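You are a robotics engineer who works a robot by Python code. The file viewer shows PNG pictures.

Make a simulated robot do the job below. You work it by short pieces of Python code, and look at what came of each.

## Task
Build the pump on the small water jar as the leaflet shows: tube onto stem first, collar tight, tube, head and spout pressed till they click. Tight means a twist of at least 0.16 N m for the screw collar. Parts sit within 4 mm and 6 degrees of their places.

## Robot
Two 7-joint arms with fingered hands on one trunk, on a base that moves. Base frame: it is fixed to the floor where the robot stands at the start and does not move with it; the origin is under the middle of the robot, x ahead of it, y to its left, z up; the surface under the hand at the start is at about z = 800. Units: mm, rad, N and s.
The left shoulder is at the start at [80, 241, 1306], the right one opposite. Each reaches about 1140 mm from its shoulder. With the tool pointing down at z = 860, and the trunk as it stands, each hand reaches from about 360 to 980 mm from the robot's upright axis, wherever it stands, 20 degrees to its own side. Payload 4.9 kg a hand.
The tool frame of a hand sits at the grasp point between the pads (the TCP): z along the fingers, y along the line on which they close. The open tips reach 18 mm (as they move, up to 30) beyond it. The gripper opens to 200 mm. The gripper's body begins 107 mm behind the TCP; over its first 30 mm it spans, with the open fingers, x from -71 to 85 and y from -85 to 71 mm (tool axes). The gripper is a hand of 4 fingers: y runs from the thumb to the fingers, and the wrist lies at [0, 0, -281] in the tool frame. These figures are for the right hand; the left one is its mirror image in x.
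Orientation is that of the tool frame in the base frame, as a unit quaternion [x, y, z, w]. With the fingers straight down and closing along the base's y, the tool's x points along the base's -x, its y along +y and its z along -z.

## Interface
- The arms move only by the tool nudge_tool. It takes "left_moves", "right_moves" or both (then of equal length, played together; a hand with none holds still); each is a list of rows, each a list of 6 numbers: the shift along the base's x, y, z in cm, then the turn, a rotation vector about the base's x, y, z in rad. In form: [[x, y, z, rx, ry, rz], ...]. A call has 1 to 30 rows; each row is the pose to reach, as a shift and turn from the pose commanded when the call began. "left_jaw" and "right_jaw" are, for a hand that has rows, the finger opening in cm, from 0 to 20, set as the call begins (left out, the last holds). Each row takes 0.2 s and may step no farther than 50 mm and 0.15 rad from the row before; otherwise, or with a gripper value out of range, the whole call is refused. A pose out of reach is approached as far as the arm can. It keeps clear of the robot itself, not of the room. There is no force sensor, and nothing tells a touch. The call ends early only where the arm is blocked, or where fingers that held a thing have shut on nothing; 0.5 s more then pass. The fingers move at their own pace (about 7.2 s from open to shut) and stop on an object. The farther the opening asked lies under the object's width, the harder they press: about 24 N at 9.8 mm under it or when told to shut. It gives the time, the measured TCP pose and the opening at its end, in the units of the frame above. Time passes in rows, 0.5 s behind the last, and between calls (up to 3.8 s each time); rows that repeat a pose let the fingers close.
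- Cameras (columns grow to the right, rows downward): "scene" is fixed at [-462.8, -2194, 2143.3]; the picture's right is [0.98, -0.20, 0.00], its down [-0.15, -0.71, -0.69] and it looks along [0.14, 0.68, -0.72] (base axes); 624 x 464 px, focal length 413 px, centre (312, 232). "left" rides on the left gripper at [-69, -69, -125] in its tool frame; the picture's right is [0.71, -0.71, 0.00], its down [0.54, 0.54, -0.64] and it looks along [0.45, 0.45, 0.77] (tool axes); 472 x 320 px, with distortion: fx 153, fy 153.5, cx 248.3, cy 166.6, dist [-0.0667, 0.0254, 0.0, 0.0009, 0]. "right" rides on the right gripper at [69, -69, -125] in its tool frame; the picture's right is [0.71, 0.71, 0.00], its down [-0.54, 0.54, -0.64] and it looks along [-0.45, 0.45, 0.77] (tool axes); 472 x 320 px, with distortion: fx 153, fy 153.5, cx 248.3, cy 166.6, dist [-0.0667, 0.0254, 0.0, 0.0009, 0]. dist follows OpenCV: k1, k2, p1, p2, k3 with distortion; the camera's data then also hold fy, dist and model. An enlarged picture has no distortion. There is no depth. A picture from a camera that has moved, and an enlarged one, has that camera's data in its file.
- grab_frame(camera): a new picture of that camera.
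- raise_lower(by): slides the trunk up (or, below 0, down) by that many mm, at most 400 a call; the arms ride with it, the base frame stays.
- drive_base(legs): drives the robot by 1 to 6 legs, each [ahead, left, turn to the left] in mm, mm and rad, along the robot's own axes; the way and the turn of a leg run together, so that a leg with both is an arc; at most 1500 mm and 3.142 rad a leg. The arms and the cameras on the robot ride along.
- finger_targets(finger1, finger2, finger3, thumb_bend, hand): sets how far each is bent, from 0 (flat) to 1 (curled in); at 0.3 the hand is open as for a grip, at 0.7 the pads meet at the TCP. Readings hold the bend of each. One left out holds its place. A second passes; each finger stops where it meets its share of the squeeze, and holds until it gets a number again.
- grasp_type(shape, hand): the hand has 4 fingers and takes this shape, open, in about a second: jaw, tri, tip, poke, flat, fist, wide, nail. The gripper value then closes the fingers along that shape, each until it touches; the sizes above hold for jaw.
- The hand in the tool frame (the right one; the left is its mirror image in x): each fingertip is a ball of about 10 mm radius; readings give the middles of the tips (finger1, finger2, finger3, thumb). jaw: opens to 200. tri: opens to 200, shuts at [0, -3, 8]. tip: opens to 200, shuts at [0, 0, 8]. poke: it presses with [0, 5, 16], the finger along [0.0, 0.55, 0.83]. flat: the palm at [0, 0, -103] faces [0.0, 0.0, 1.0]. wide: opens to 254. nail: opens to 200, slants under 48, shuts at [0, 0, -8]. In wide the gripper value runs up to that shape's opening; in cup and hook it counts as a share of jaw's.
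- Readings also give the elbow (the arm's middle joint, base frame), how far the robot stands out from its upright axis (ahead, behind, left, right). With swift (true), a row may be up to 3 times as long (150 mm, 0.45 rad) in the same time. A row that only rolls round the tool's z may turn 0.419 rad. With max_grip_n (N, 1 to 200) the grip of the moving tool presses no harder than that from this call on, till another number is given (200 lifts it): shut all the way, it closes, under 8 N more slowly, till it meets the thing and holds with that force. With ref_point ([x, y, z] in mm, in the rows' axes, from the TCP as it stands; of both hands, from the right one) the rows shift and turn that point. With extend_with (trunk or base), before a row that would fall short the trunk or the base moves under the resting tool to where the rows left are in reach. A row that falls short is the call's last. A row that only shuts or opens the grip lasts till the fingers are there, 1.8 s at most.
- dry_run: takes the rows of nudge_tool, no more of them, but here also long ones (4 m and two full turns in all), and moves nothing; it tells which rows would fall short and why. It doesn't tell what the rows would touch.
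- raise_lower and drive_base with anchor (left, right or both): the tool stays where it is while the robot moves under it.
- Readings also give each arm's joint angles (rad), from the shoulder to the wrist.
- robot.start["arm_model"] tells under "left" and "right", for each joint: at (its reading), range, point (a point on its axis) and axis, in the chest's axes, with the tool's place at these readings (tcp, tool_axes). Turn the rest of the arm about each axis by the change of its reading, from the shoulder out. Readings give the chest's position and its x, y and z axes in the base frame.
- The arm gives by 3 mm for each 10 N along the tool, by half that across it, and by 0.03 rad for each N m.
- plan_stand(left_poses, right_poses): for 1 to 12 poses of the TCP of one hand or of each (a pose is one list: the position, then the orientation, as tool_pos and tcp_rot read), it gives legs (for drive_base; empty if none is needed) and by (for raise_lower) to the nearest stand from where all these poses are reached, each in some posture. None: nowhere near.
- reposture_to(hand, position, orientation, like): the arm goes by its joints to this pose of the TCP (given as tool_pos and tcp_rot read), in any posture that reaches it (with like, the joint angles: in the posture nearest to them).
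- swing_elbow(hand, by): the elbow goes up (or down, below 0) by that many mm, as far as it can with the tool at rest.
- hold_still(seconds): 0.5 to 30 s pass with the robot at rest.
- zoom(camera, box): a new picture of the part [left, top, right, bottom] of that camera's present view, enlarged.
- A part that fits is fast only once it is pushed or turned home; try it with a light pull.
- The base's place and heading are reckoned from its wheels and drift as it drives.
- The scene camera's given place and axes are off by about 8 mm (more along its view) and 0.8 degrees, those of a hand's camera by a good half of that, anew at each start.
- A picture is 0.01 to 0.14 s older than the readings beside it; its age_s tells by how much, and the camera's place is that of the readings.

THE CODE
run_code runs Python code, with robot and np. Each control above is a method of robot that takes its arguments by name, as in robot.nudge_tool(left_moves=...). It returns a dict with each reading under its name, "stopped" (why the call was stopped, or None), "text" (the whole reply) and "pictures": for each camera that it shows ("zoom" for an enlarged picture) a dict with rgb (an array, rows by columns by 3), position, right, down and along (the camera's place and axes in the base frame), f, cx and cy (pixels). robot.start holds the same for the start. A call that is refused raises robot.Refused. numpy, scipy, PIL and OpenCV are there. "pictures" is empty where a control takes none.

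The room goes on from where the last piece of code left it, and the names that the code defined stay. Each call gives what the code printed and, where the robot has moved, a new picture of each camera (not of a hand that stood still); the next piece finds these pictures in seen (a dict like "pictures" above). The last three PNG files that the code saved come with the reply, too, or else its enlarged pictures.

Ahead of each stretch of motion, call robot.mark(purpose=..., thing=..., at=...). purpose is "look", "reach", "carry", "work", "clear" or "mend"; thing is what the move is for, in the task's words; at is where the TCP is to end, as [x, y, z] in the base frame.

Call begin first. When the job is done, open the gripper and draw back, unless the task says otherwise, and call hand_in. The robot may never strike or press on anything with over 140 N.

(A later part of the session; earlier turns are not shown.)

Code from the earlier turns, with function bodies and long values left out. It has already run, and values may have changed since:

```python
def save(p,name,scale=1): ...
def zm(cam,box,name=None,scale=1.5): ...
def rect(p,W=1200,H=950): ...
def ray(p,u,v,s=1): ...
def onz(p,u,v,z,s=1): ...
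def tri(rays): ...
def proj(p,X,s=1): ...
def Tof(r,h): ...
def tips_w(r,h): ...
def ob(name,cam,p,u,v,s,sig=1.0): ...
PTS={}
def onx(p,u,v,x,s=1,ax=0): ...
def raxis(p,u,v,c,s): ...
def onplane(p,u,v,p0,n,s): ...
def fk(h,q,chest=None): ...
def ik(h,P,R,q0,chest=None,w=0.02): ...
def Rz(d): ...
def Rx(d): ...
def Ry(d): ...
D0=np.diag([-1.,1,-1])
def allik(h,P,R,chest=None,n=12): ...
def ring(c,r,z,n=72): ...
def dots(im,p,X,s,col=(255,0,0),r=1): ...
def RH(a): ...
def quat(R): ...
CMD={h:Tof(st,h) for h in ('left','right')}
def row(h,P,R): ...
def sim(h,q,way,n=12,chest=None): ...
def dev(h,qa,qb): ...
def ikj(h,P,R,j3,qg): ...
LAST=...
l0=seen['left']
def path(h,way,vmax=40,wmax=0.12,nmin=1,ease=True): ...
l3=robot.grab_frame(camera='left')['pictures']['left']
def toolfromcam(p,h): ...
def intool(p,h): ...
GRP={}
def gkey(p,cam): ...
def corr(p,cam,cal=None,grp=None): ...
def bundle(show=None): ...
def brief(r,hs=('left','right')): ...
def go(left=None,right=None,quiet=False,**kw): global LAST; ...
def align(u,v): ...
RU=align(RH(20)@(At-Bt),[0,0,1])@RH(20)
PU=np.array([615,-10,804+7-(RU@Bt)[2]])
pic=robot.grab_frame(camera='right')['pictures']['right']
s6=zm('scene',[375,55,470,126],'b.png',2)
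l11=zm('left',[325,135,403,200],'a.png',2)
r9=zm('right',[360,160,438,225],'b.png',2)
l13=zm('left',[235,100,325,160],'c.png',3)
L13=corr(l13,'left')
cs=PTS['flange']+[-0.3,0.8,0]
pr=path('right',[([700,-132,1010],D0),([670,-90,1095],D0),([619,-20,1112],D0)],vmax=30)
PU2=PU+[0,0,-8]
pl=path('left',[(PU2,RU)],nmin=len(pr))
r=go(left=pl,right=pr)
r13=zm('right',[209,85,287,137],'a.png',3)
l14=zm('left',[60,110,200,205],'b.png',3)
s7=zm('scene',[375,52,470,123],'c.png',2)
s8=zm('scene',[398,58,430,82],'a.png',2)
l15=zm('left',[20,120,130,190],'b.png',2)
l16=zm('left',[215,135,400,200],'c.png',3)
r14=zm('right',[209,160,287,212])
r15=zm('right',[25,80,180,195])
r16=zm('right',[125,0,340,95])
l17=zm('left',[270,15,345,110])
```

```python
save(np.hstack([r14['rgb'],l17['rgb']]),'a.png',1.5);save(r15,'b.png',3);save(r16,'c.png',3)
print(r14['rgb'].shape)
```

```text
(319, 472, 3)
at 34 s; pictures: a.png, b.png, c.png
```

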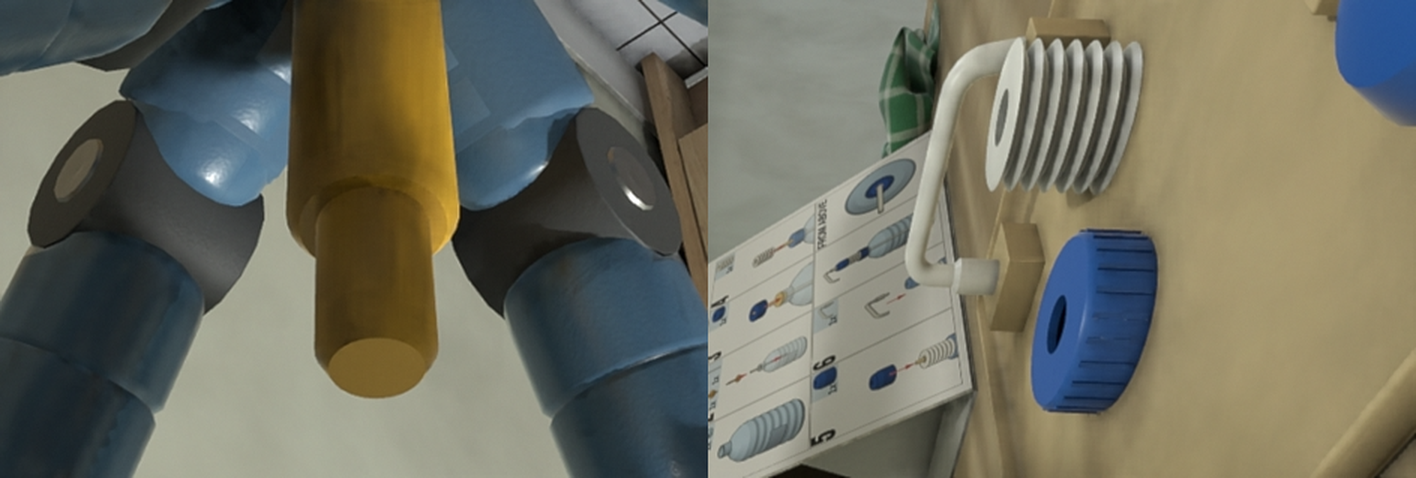

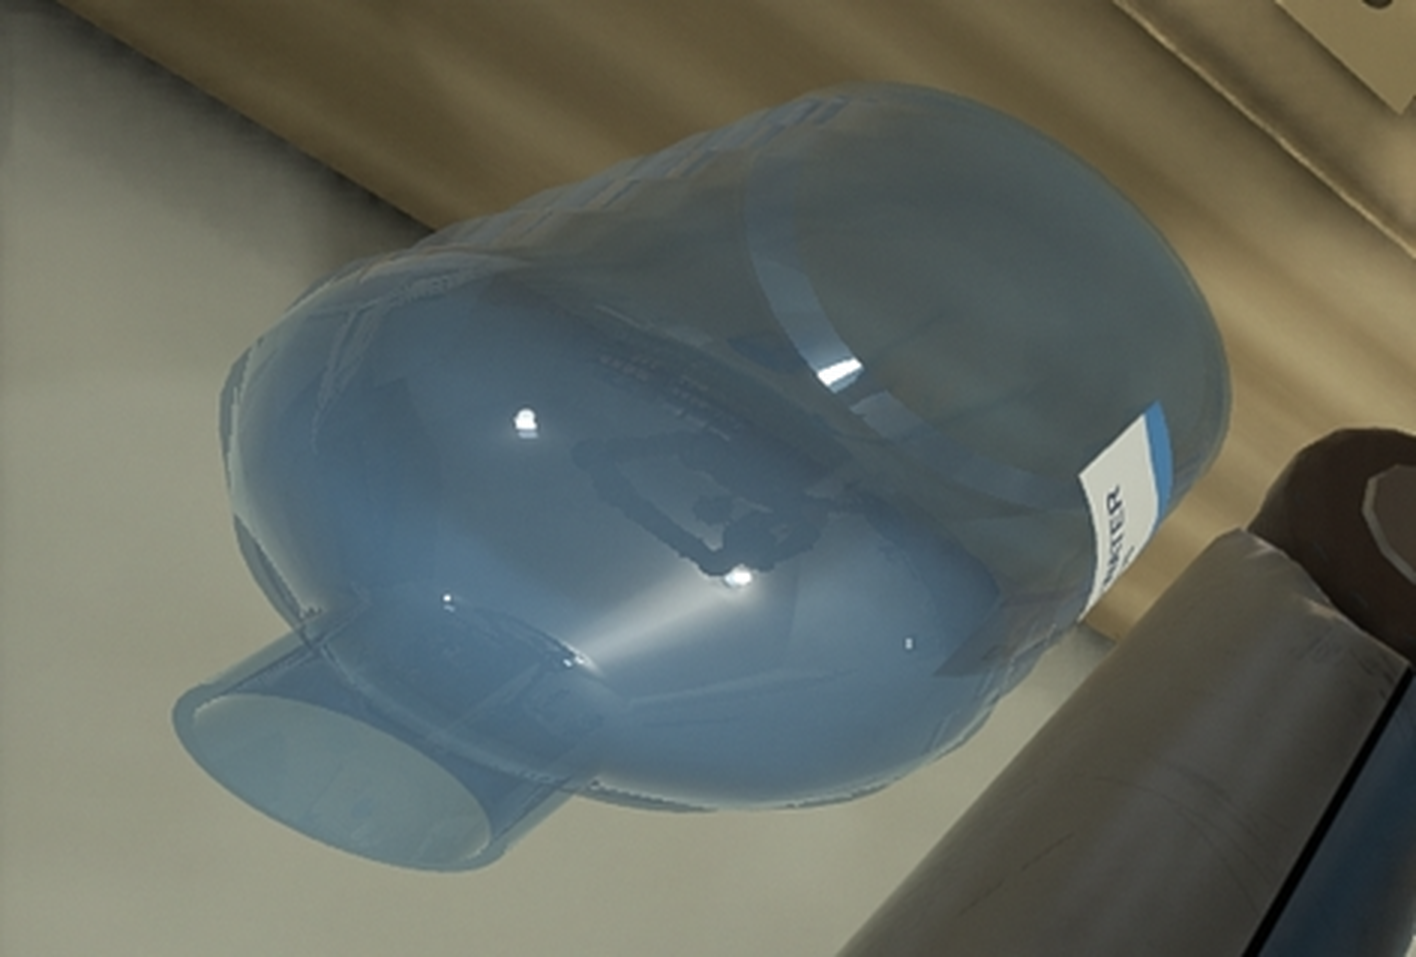

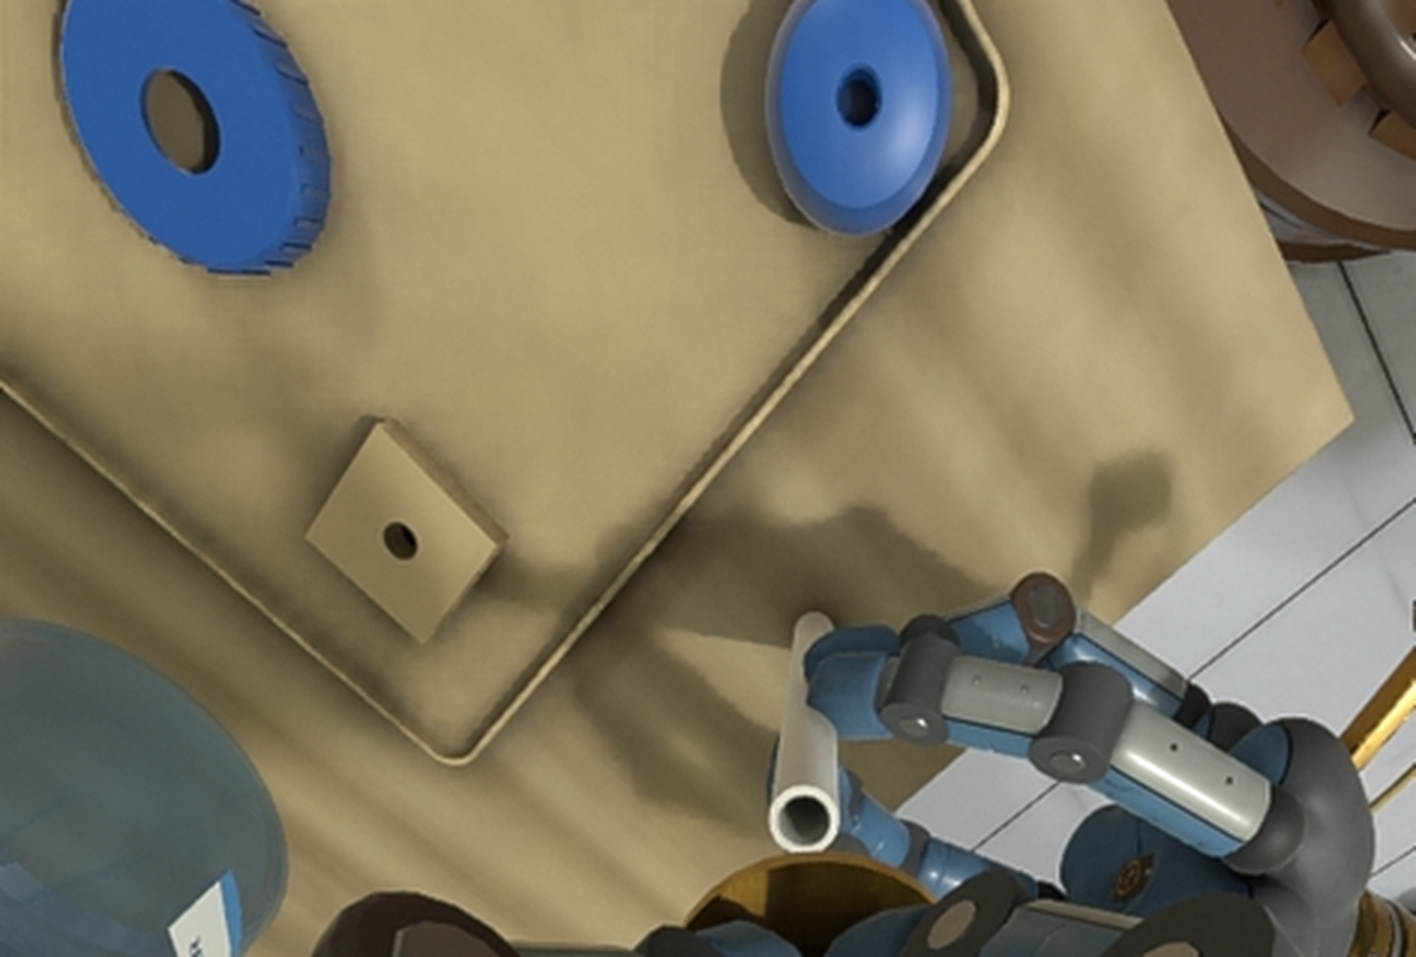

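```python
for n,cam,p,u,v,s,sg in [('T4top','right',r13,685,627,3,.5),('T4top','scene',s8,610,655.5,2,.6),('T4bot','right',r13,712,101,3,1),('T4bot','scene',s7,435,733,2,.7),('T4bot','left',l16,1197,508,3,1),
 ('barb4','left',l14,824,445,3,.5),('barb4','scene',s8,641,444,2,1),('stop4','right',r14,376,368,1.5,.8),('stop4','left',l15,176,270,2,1.5),
 ('mouth','right',r15,343,776,3,1),('collar','right',r16,180,122,3,.6),('head','right',r16,859,96,3,.6),('hole','right',r16,401,541,3,.5),('stb_t','right',r16,378,423,3,.6),('tcorner','right',r16,1355,418,3,.6),
 ('hole','left',l16,703,219,3,.5),('stb_t','left',l16,724,83,3,.6),('stb_b','left',l16,802,86,3,.6),('hole','scene',s7,713,820,2,.5),('collar','left',l17,350,323,1.5,.8),('bellows','left',l17,294,115,1.5,.8),
 ('kn4','right',r16,1043,603,3,.7),('kn4','scene',s7,302,525,2,.6),('kn4','left',l16,725,314,3,1.5)]: ob(n,cam,p,u,v,s,sg)
bundle(show=['T4top','T4bot','barb4','stop4','mouth','tcorner','collar','head','bellows'])
ut=PTS['T4top']-PTS['T4bot'];us=PTS['stop4']-PTS['barb4']
print('tube',ut,np.degrees(ut[:2]/ut[2]),'stem',us,np.degrees(us[:2]/us[2]))
print(toolfromcam(r13,'right')[0],GRP[gkey(r13,'right')],GRP[gkey(l16,'left')])
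# tube edge in the left picture against the fitted axis
L16=corr(l16,'left');un=ut/np.linalg.norm(ut)
for u,v in [(60,452),(245,471),(400,486),(650,508),(1150,557),(1060,439),(1190,453)]:
    o,d=ray(L16,u,v,3);n=np.cross(d,un);n/=np.linalg.norm(n);print(round((o-PTS['T4top'])@n,2),end=' ')
print(np.linalg.norm(onz(corr(r13,'right'),587,627,PTS['T4top'][2],3)-onz(corr(r13,'right'),783,627,PTS['T4top'][2],3)),np.linalg.norm(onz(corr(r13,'right'),609,627,PTS['T4top'][2],3)-onz(corr(r13,'right'),761,627,PTS['T4top'][2],3)))
```

```text
T4bot [624.46 -13.67 805.34] [0.69 0.62 0.73]
T4top [ 616.62  -22.37 1020.23] [0.56 0.56 0.62]
barb4 [ 616.95  -18.17 1058.47] [0.6  0.71 0.65]
bellows [ 615.72 -334.76  854.78] [0.57 0.53 0.6 ]
collar [ 655.34 -245.4   830.44] [0.56 0.53 0.58]
head [ 512.16 -108.24  844.33] [0.56 0.57 0.61]
mouth [ 903.63 -189.26 1050.15] [0.82 0.79 0.83]
stop4 [ 614.85  -17.19 1163.66] [0.67 0.79 0.83]
tcorner [435.05  74.47 798.36] [0.79 1.15 1.22]
scene [ 3.12 -1.85 -9.  ] [-0.34  0.26  0.03]
right [0.88 0.61 5.88] [-0.46 -0.05 -0.4 ]
left [-0.83 -2.27  3.89] [ 0.35 -0.04  0.07]
rms 0.5132148383894842 pose max 1.1 []
tube [ -7.85  -8.7  214.89] [-2.09 -2.32] stem [ -2.09   0.99 105.19] [-1.14  0.54]
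[ 616.74  -19.44 1113.13] [ 0.36  0.22  0.41 -0.   -0.    0.  ] [-0.21 -0.44  0.26 -0.   -0.   -0.  ]
-7.78 -7.88 -7.83 -7.43 -7.34 8.21 8.05 15.968770108389549 12.383943852905512
at 34 s; pictures: none, as the robot has not moved
```

```python
def moved(h,Rc,frm,to):
    p,R=CMD[h]; return (np.array(to,float)+Rc@(p-np.array(frm,float)),Rc@R)
top=PTS['T4top']+[2,2,-5.0]
Lg=moved('left',align(ut,[0,0,1]),PTS['T4top'],top)
Rg=moved('right',align(us,[0,0,1]),PTS['barb4'],top+[0,0,6])
print(Lg[0],Rg[0])
robot.mark(purpose='carry',thing='stem',at=Rg[0].round().tolist())
r=go(left=path('left',[Lg],nmin=4),right=path('right',[Rg],vmax=12))
s9=zm('scene',[398,64,430,88],'a.png',2)
r17=zm('right',[209,85,287,137],'b.png',3)
l18=zm('left',[85,115,400,205],'c.png',3)
```

```text
[614.08 -11.24 935.04] [ 621.73  -22.69 1074.69]
t 35.5 stopped None
left cmd [614.08 -11.24 935.04] read err [1.72 0.34 1.76] rot [ 0.21 -0.22 -0.26] open 24.9 tips [[-13.2, -4.6, 4.6], [1.0, 16.2, 5.0], [15.3, 5.1, 3.9], [-0.3, -18.5, 5.4]] q [1.471, 0.463, -1.848, 1.861, 1.958, -0.747, -0.574] elbow [140.0, 425.5, 899.8]
   cam err [1.06 0.08 1.55] rot [ 0.15 -0.25 -0.09]
right cmd [ 621.73  -22.69 1074.69] read err [-1.73  1.19 -1.69] rot [ 0.15  0.12 -0.  ] open 10.2 tips [[16.6, -0.3, 7.3], [0.5, 14.5, 8.3], [-13.8, -0.1, 7.5], [0.3, -13.9, 8.4]] q [0.499, 1.602, -1.484, 1.85, 1.644, -1.639, -0.215] elbow [493.3, -420.3, 1325.3]
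   cam err [-1.95 -0.8  -0.12] rot [0.07 0.02 0.06]
at 36 s; pictures: scene, right, left, a.png, b.png, c.png
```

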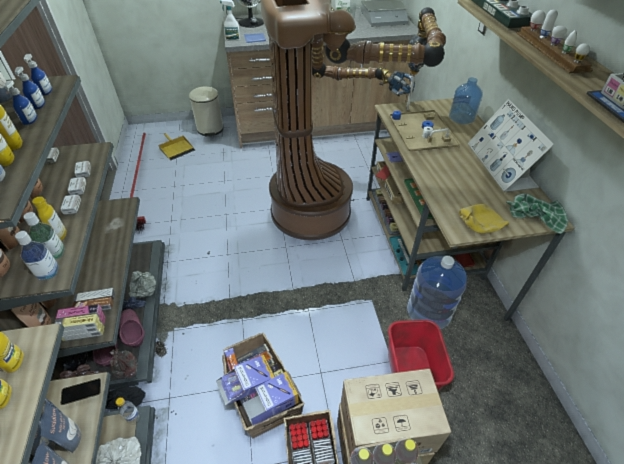

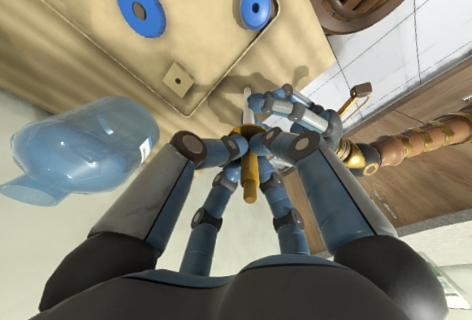

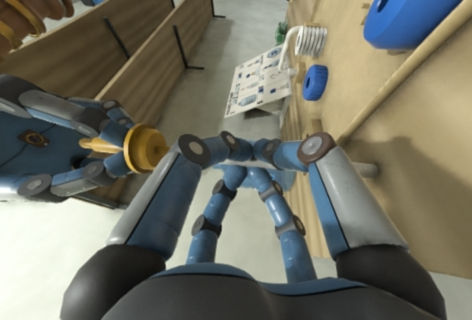

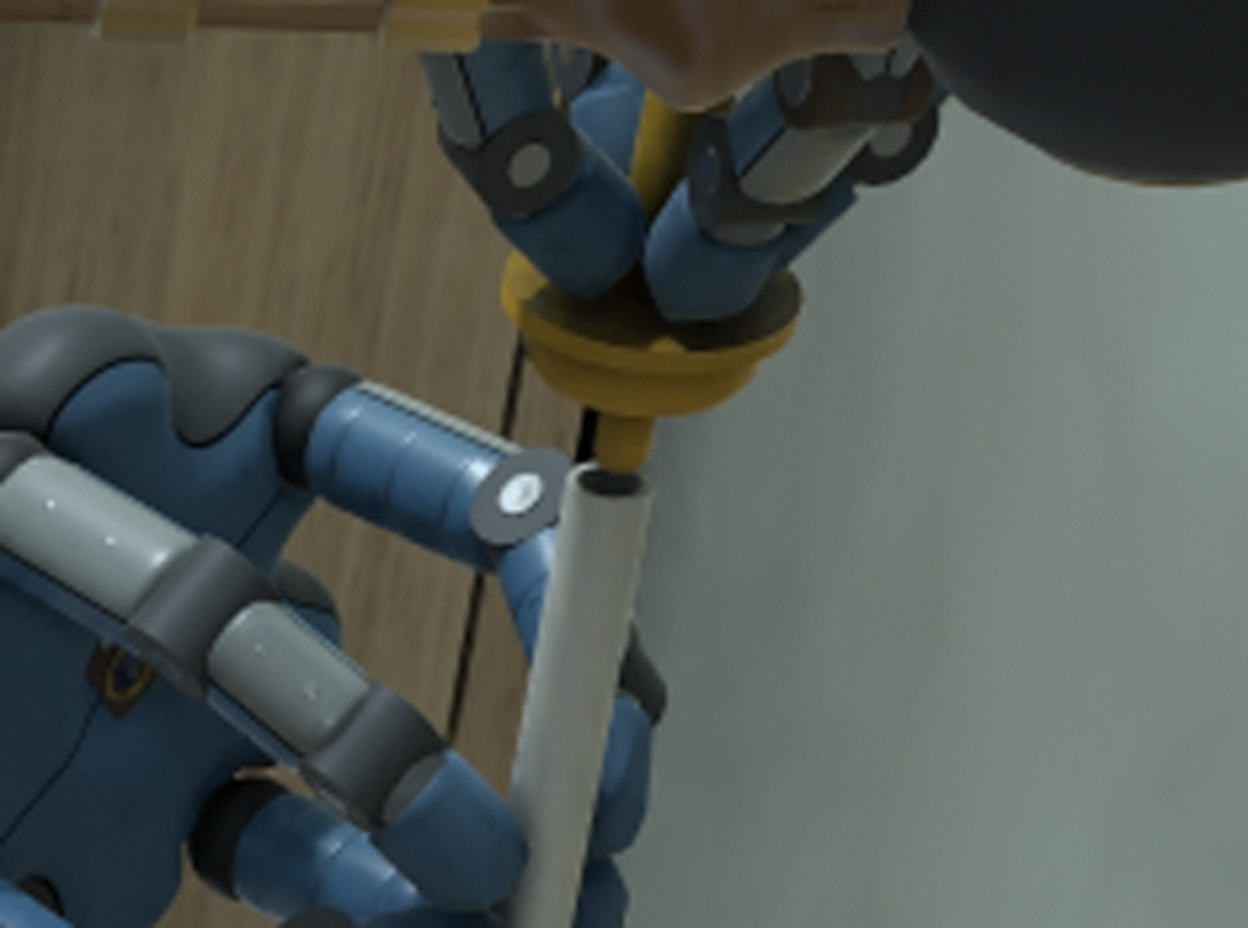

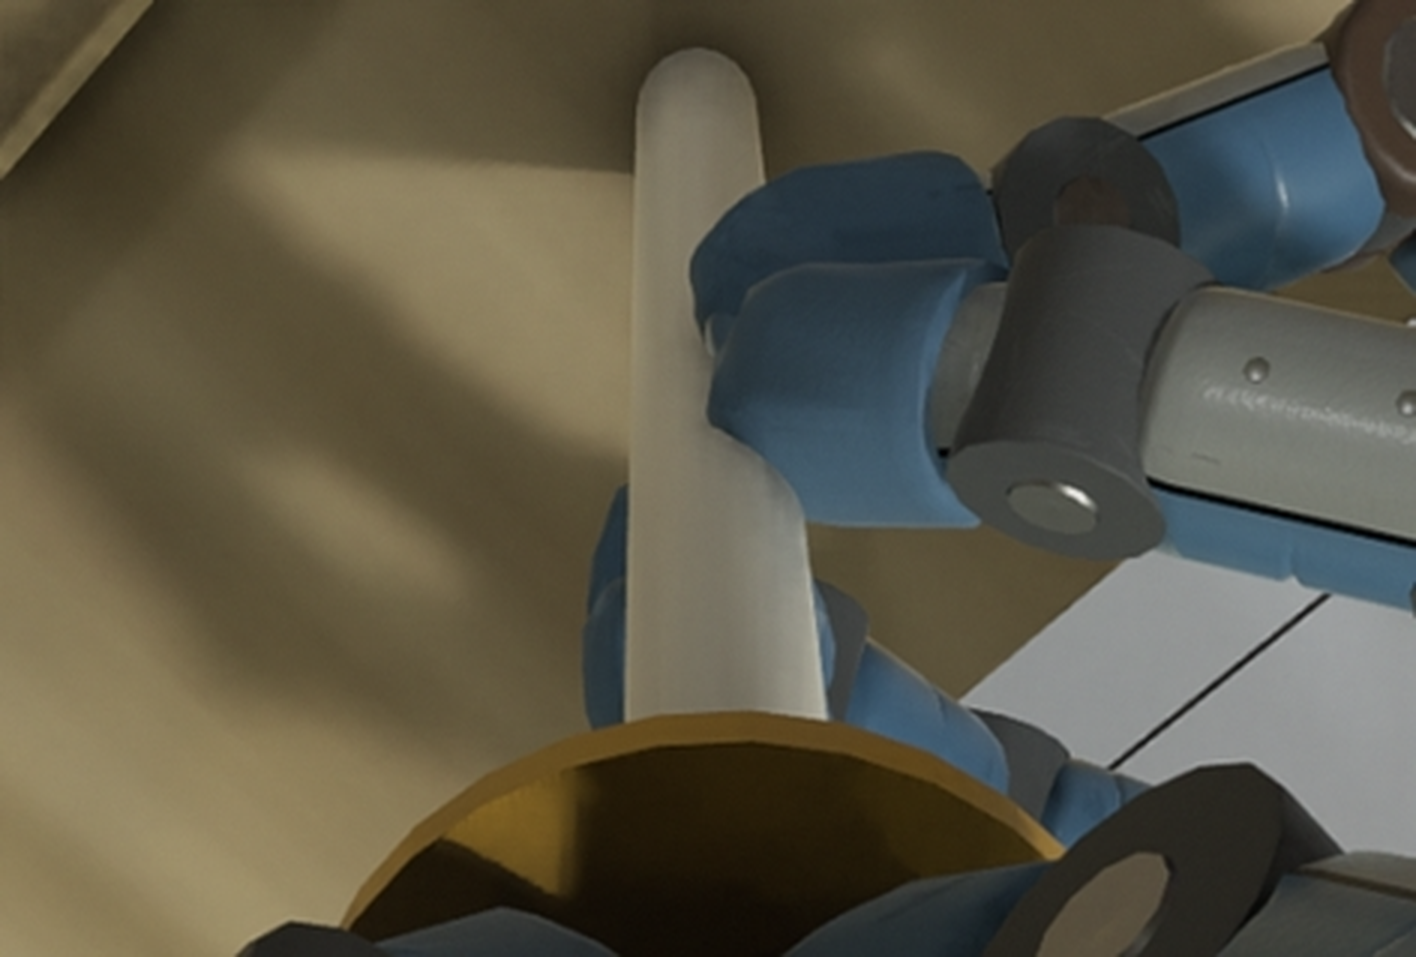

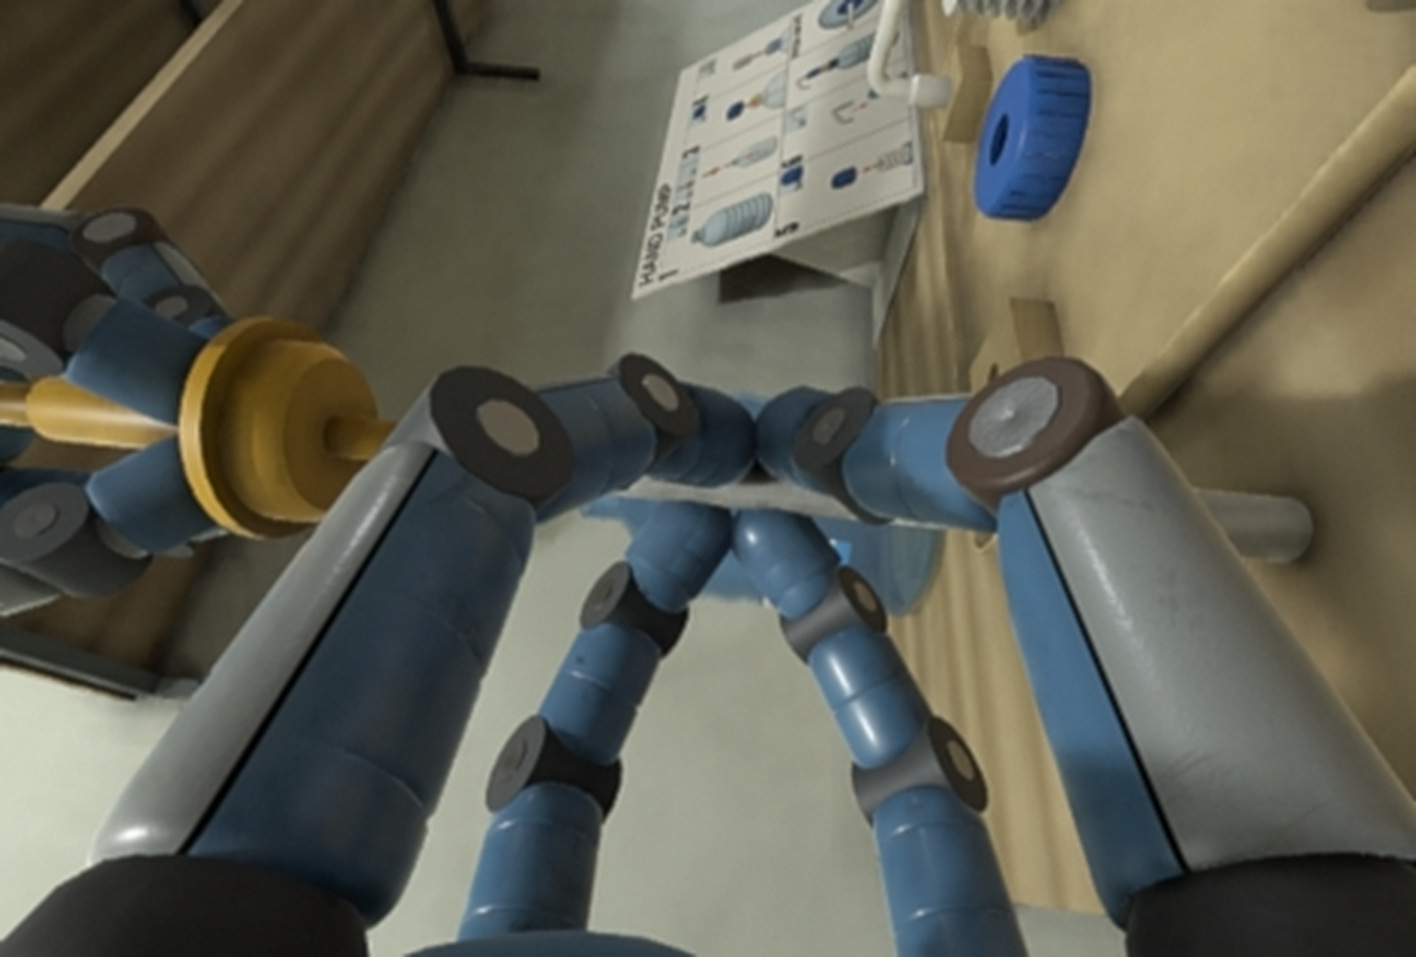

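```python
def carry(X,pa,pb,cam):
    a=corr(pa,cam);b=corr(pb,cam)
    Ra=np.c_[a['right'],a['down'],a['along']];Rb=np.c_[b['right'],b['down'],b['along']]
    return b['position']+Rb@Ra.T@(X-a['position'])
def lat(p,u,v,c,s):
    o,d=ray(p,u,v,s); n=np.cross(d,[0,0,1]);n/=np.linalg.norm(n); return n[:2],float((o-c)@n)
l19=zm('left',[115,125,193,177],'a.png',2)
Tn=carry(PTS['T4top'],l16,l18,'left');Bn=carry(PTS['barb4'],r13,r17,'right');print(Tn,Bn,carry(PTS['T4bot'],l16,l18,'left'))
n1,a1=lat(corr(s9,'scene'),620,463,Tn,2);_,b1=lat(corr(s9,'scene'),609,483,Tn,2)
n2,a2=lat(corr(l18,'left'),370,439,Tn,3)
n3,a3=lat(corr(r17,'right'),727,710,Bn,3);_,a3b=lat(corr(r17,'right'),697,110,Bn,3)
print(n1,a1-b1,n2,a2,n3,-a3,-a3b)
off=np.linalg.lstsq(np.array([n1,n2,n3]),[a1-b1,a2,-a3],rcond=None)[0];print('barb - tube',off)
print(raxis(corr(s9,'scene'),620,463,Tn,2),raxis(corr(s9,'scene'),609,483,Tn,2))
```

```text
[ 618.8   -19.88 1016.13] [ 618.82  -22.06 1020.07] [619.36 -19.29 800.92]
[ 0.9  -0.44] 1.297469532261023 [-0.55 -0.84] 0.11830251124128399 [ 0.74 -0.67] 1.4525516348654637 1.2692423778393762
barb - tube [ 1.08 -0.87]
(0.95, 1019.1) (-0.35, 1015.1)
at 36 s; pictures: a.png
```

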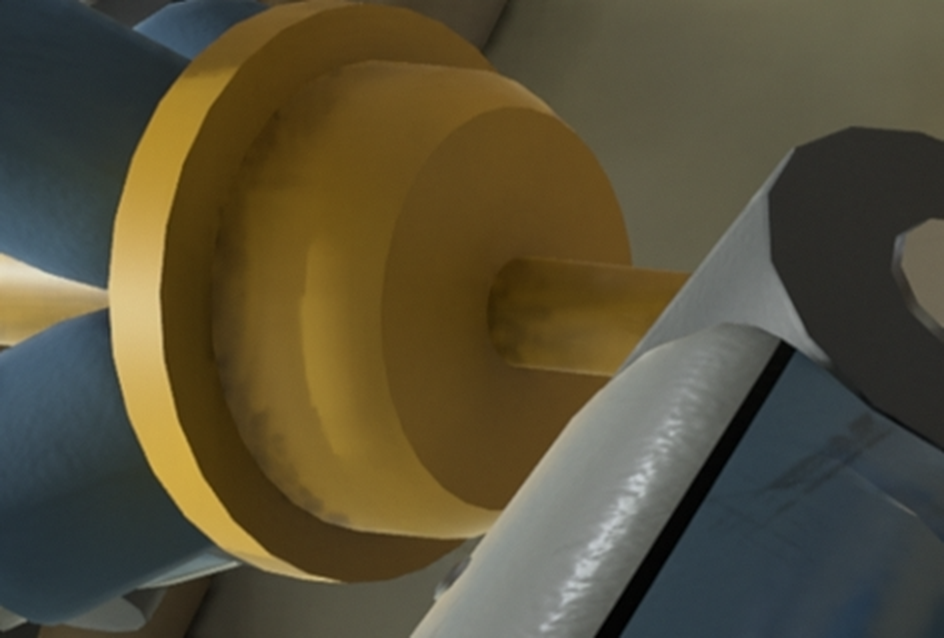

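```python
def rel(h,d,Rc=None):
    p,R=CMD[h]; return (p+np.array(d,float),R if Rc is None else Rc@R)
robot.mark(purpose='work',thing='stem into tube',at=(CMD['right'][0]+[-1,1,-28]).round().tolist())
r=go(right=[rel('right',[-1.1,.9,dz]) for dz in (-1,-3,-6,-9,-12,-14)])
s10=zm('scene',[398,66,430,90],'a.png',1.5)
l20=zm('left',[115,125,193,177],'b.png',2)
r18=zm('right',[190,90,310,215],'c.png',2)
```

```text
t 37.2 stopped None
right cmd [ 620.63  -21.79 1060.69] read err [-0.43  1.49  6.21] rot [0.27 0.   0.11] open 10.9 tips [[16.6, -0.3, 7.3], [0.5, 14.5, 8.3], [-13.8, -0.1, 7.5], [0.3, -13.9, 8.4]] q [0.497, 1.604, -1.499, 1.852, 1.642, -1.62, -0.215] elbow [493.1, -413.8, 1323.1]
   cam err [ 0.01 -0.45  7.92] rot [ 0.33 -0.   -0.03]
at 37 s; pictures: scene, right, a.png, b.png, c.png
```

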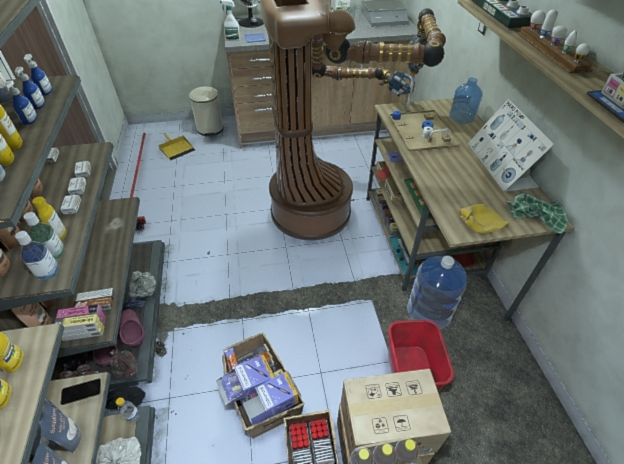

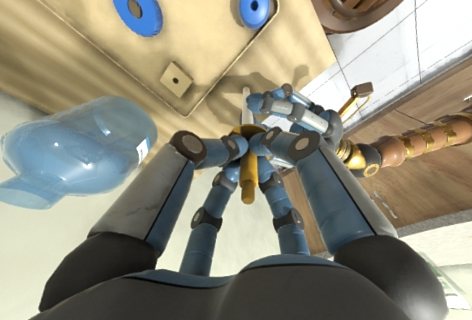

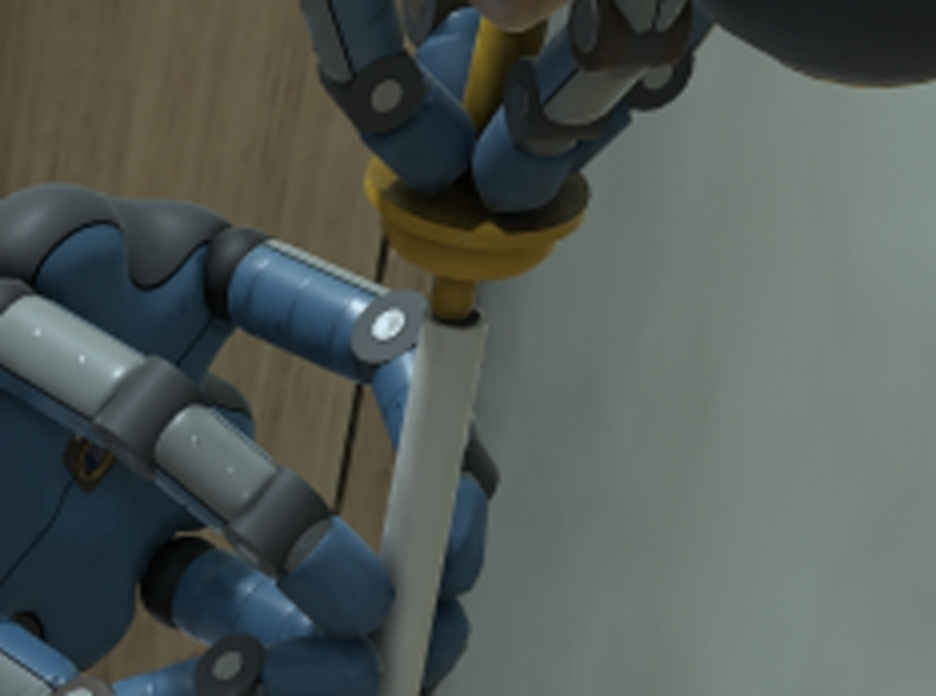

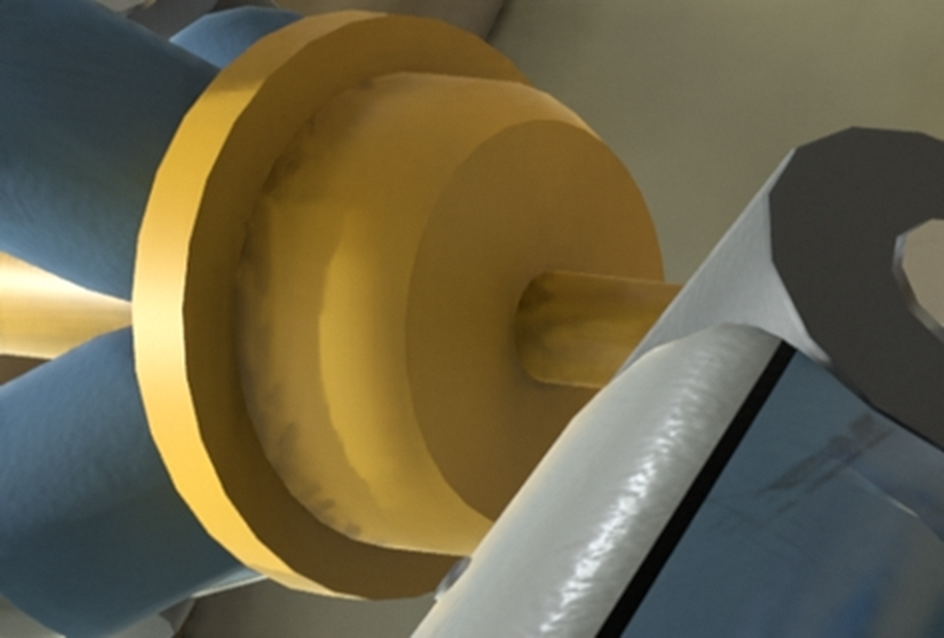

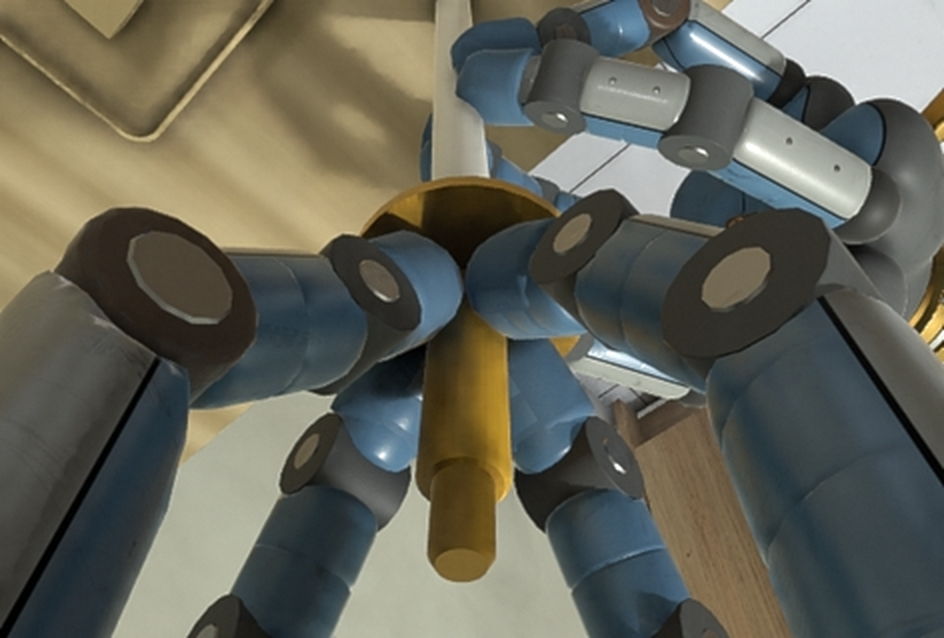

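```python
s11=zm('scene',[407,72,420,82],'a.png',2)
l21=zm('left',[215,135,400,200],'b.png',3)
r19=zm('right',[209,85,287,137],'c.png',3)
print(LAST['text'])
```

```text
time_s: 37.2
left_tool_pos: [614.2, -10.0, 935.9]
left_tcp_rot: [0.564, 0.39, -0.184, 0.704]
left_opening: 24.9
left_shape: jaw
left_bend: [0.7, 0.69, 0.7, 0.65]
left_fingertips: [[-13.2, -4.6, 4.6], [1.0, 16.2, 5.0], [15.3, 5.1, 3.9], [-0.3, -18.5, 5.4]]
left_joint angles: [1.468, 0.466, -1.848, 1.857, 1.963, -0.744, -0.578]
left_elbow: [140.9, 425.3, 903.2]
right_tool_pos: [620.2, -20.3, 1066.9]
right_tcp_rot: [-0.001, 1.0, 0.007, -0.01]
right_opening: 10.9
right_shape: jaw
right_bend: [0.68, 0.68, 0.69, 0.68]
right_fingertips: [[16.6, -0.3, 7.3], [0.5, 14.5, 8.3], [-13.8, -0.1, 7.5], [0.3, -13.9, 8.4]]
right_joint angles: [0.497, 1.604, -1.499, 1.852, 1.642, -1.62, -0.215]
right_elbow: [493.1, -413.8, 1323.1]
right joints allow a turn about the tool's z of: [3.142, -2.793]
trunk travel left (down, up): [-324.0, 516.0]
robot x, y, heading: [-0.3, 4.5, 0.001]
stands out: [693.0, 300.0, 513.0, 487.0]
chest position: [4.2, 1.1, 1305.1]
chest axes: [[1.0, 0.0001, -0.0032], [-0.0001, 1.0, -0.0005], [0.0032, 0.0005, 1.0]]
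at 37 s; pictures: a.png, b.png, c.png
```

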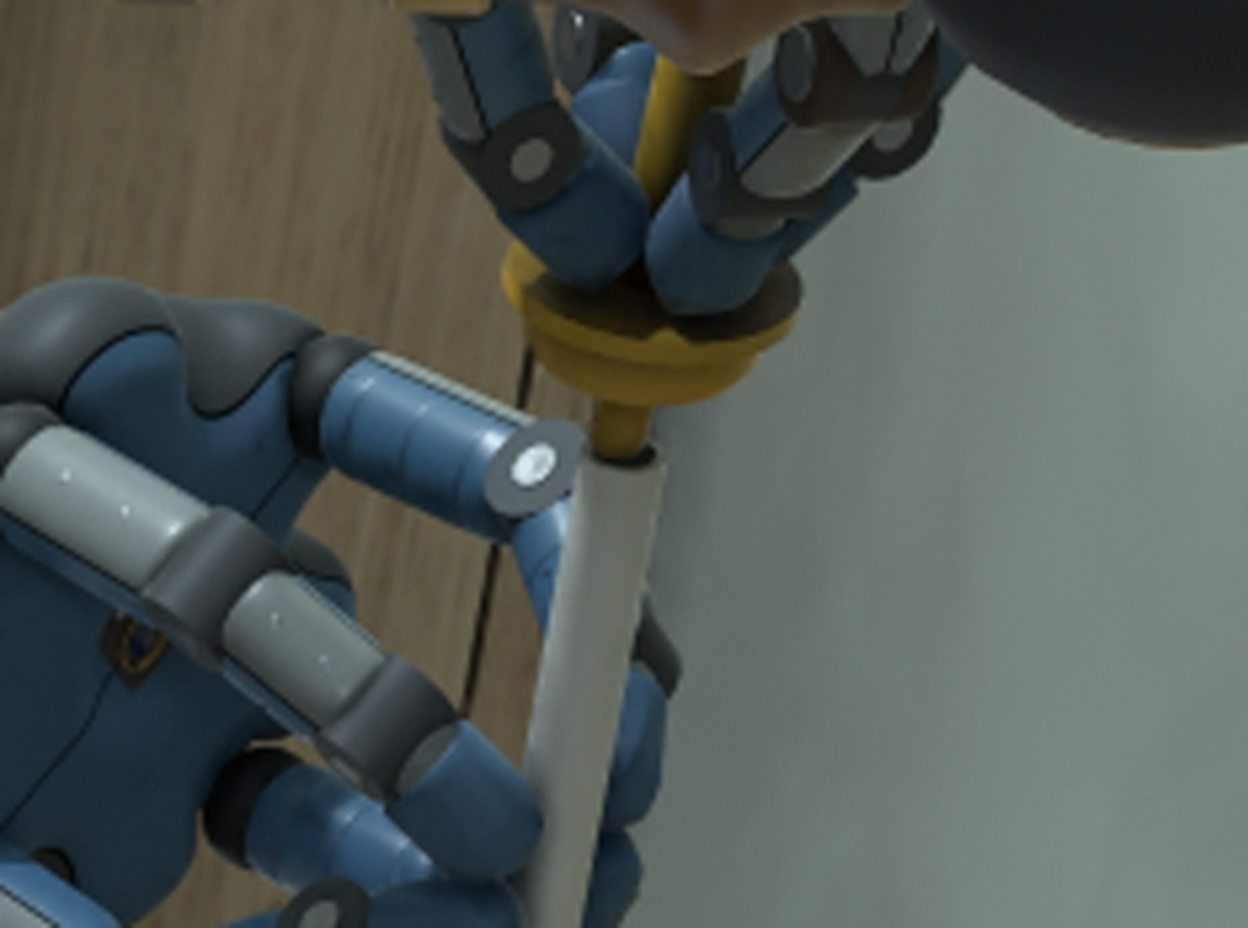

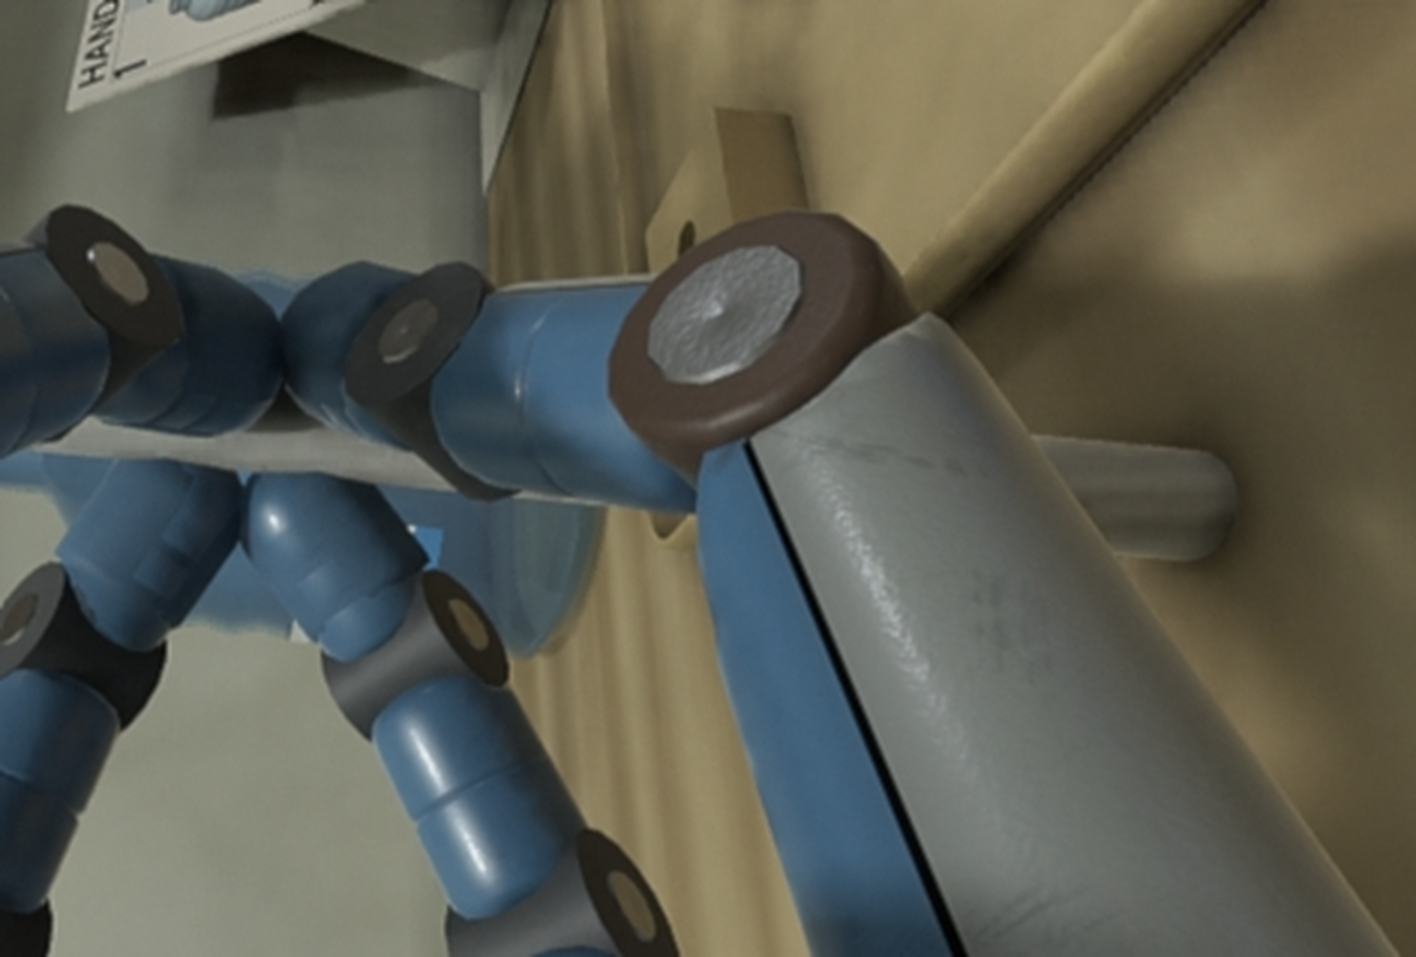

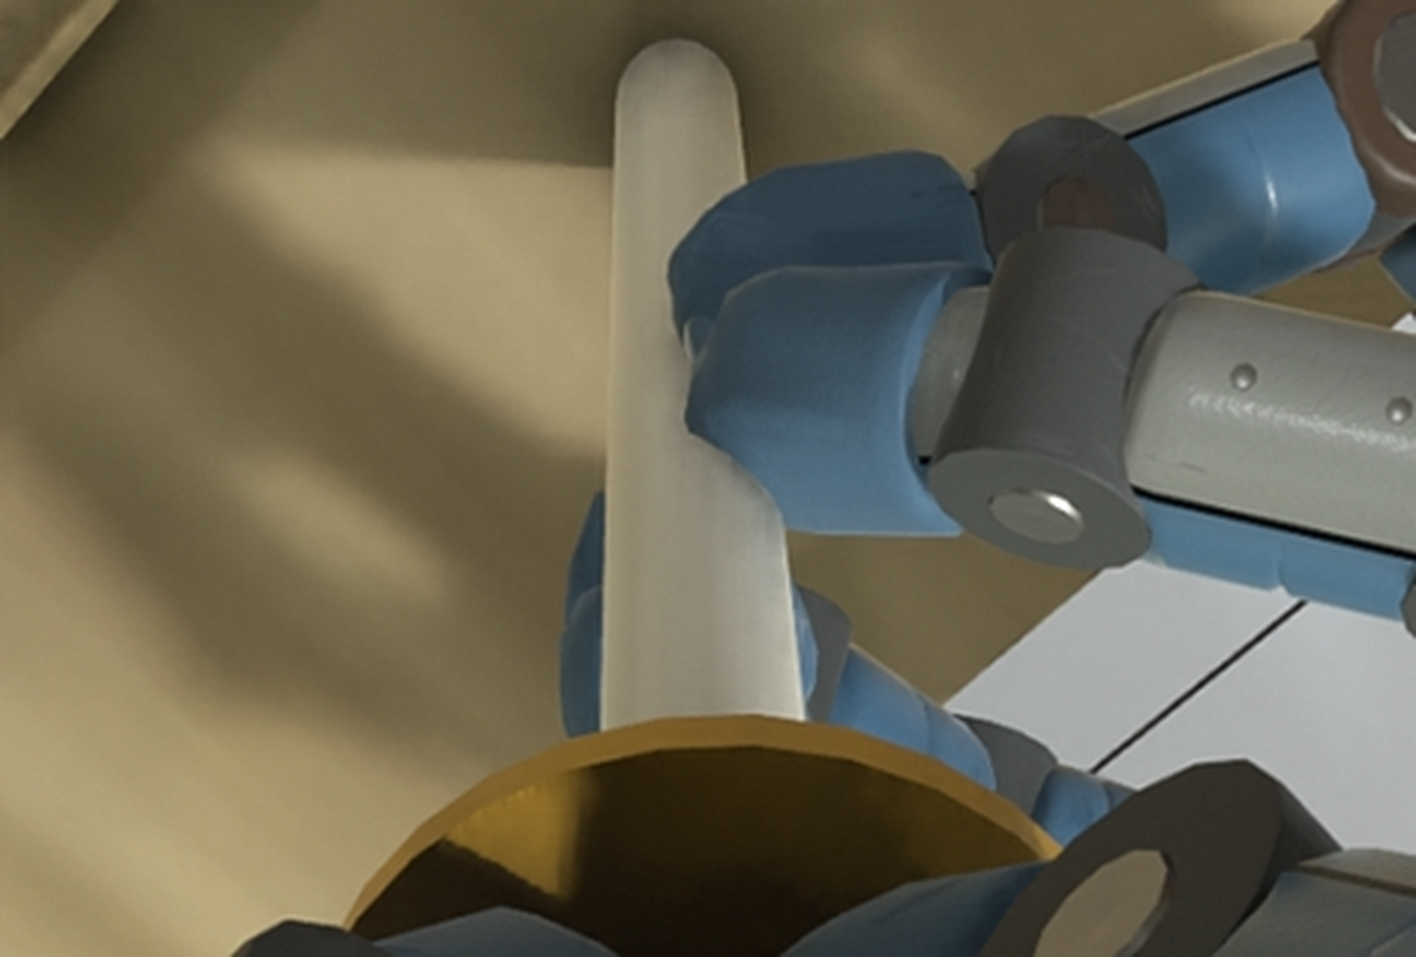

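```python
robot.mark(purpose='mend',thing='stem into tube',at=(CMD['right'][0]+[0.6,-1.3,6.5]).round().tolist())
r=go(right=[rel('right',d) for d in ([0,0,3],[0.1,-0.3,6],[0.4,-0.9,6.5],[0.6,-1.3,6.5])])
s12=zm('scene',[407,72,420,82],'a.png',2)
l22=zm('left',[115,125,193,177],'b.png',2)
r20=zm('right',[190,90,310,215],'c.png',2)
```

```text
t 38.5 stopped None
right cmd [ 621.23  -23.09 1067.19] read err [-0.53  1.89  1.81] rot [ 0.26  0.12 -0.  ] open 10.8 tips [[16.6, -0.3, 7.3], [0.5, 14.5, 8.3], [-13.8, -0.1, 7.5], [0.3, -13.9, 8.4]] q [0.499, 1.604, -1.496, 1.855, 1.644, -1.625, -0.213] elbow [491.3, -419.2, 1325.6]
   cam err [-2.78  2.42  1.25] rot [0.22 0.03 0.07]
at 39 s; pictures: scene, a.png, b.png, c.png
```

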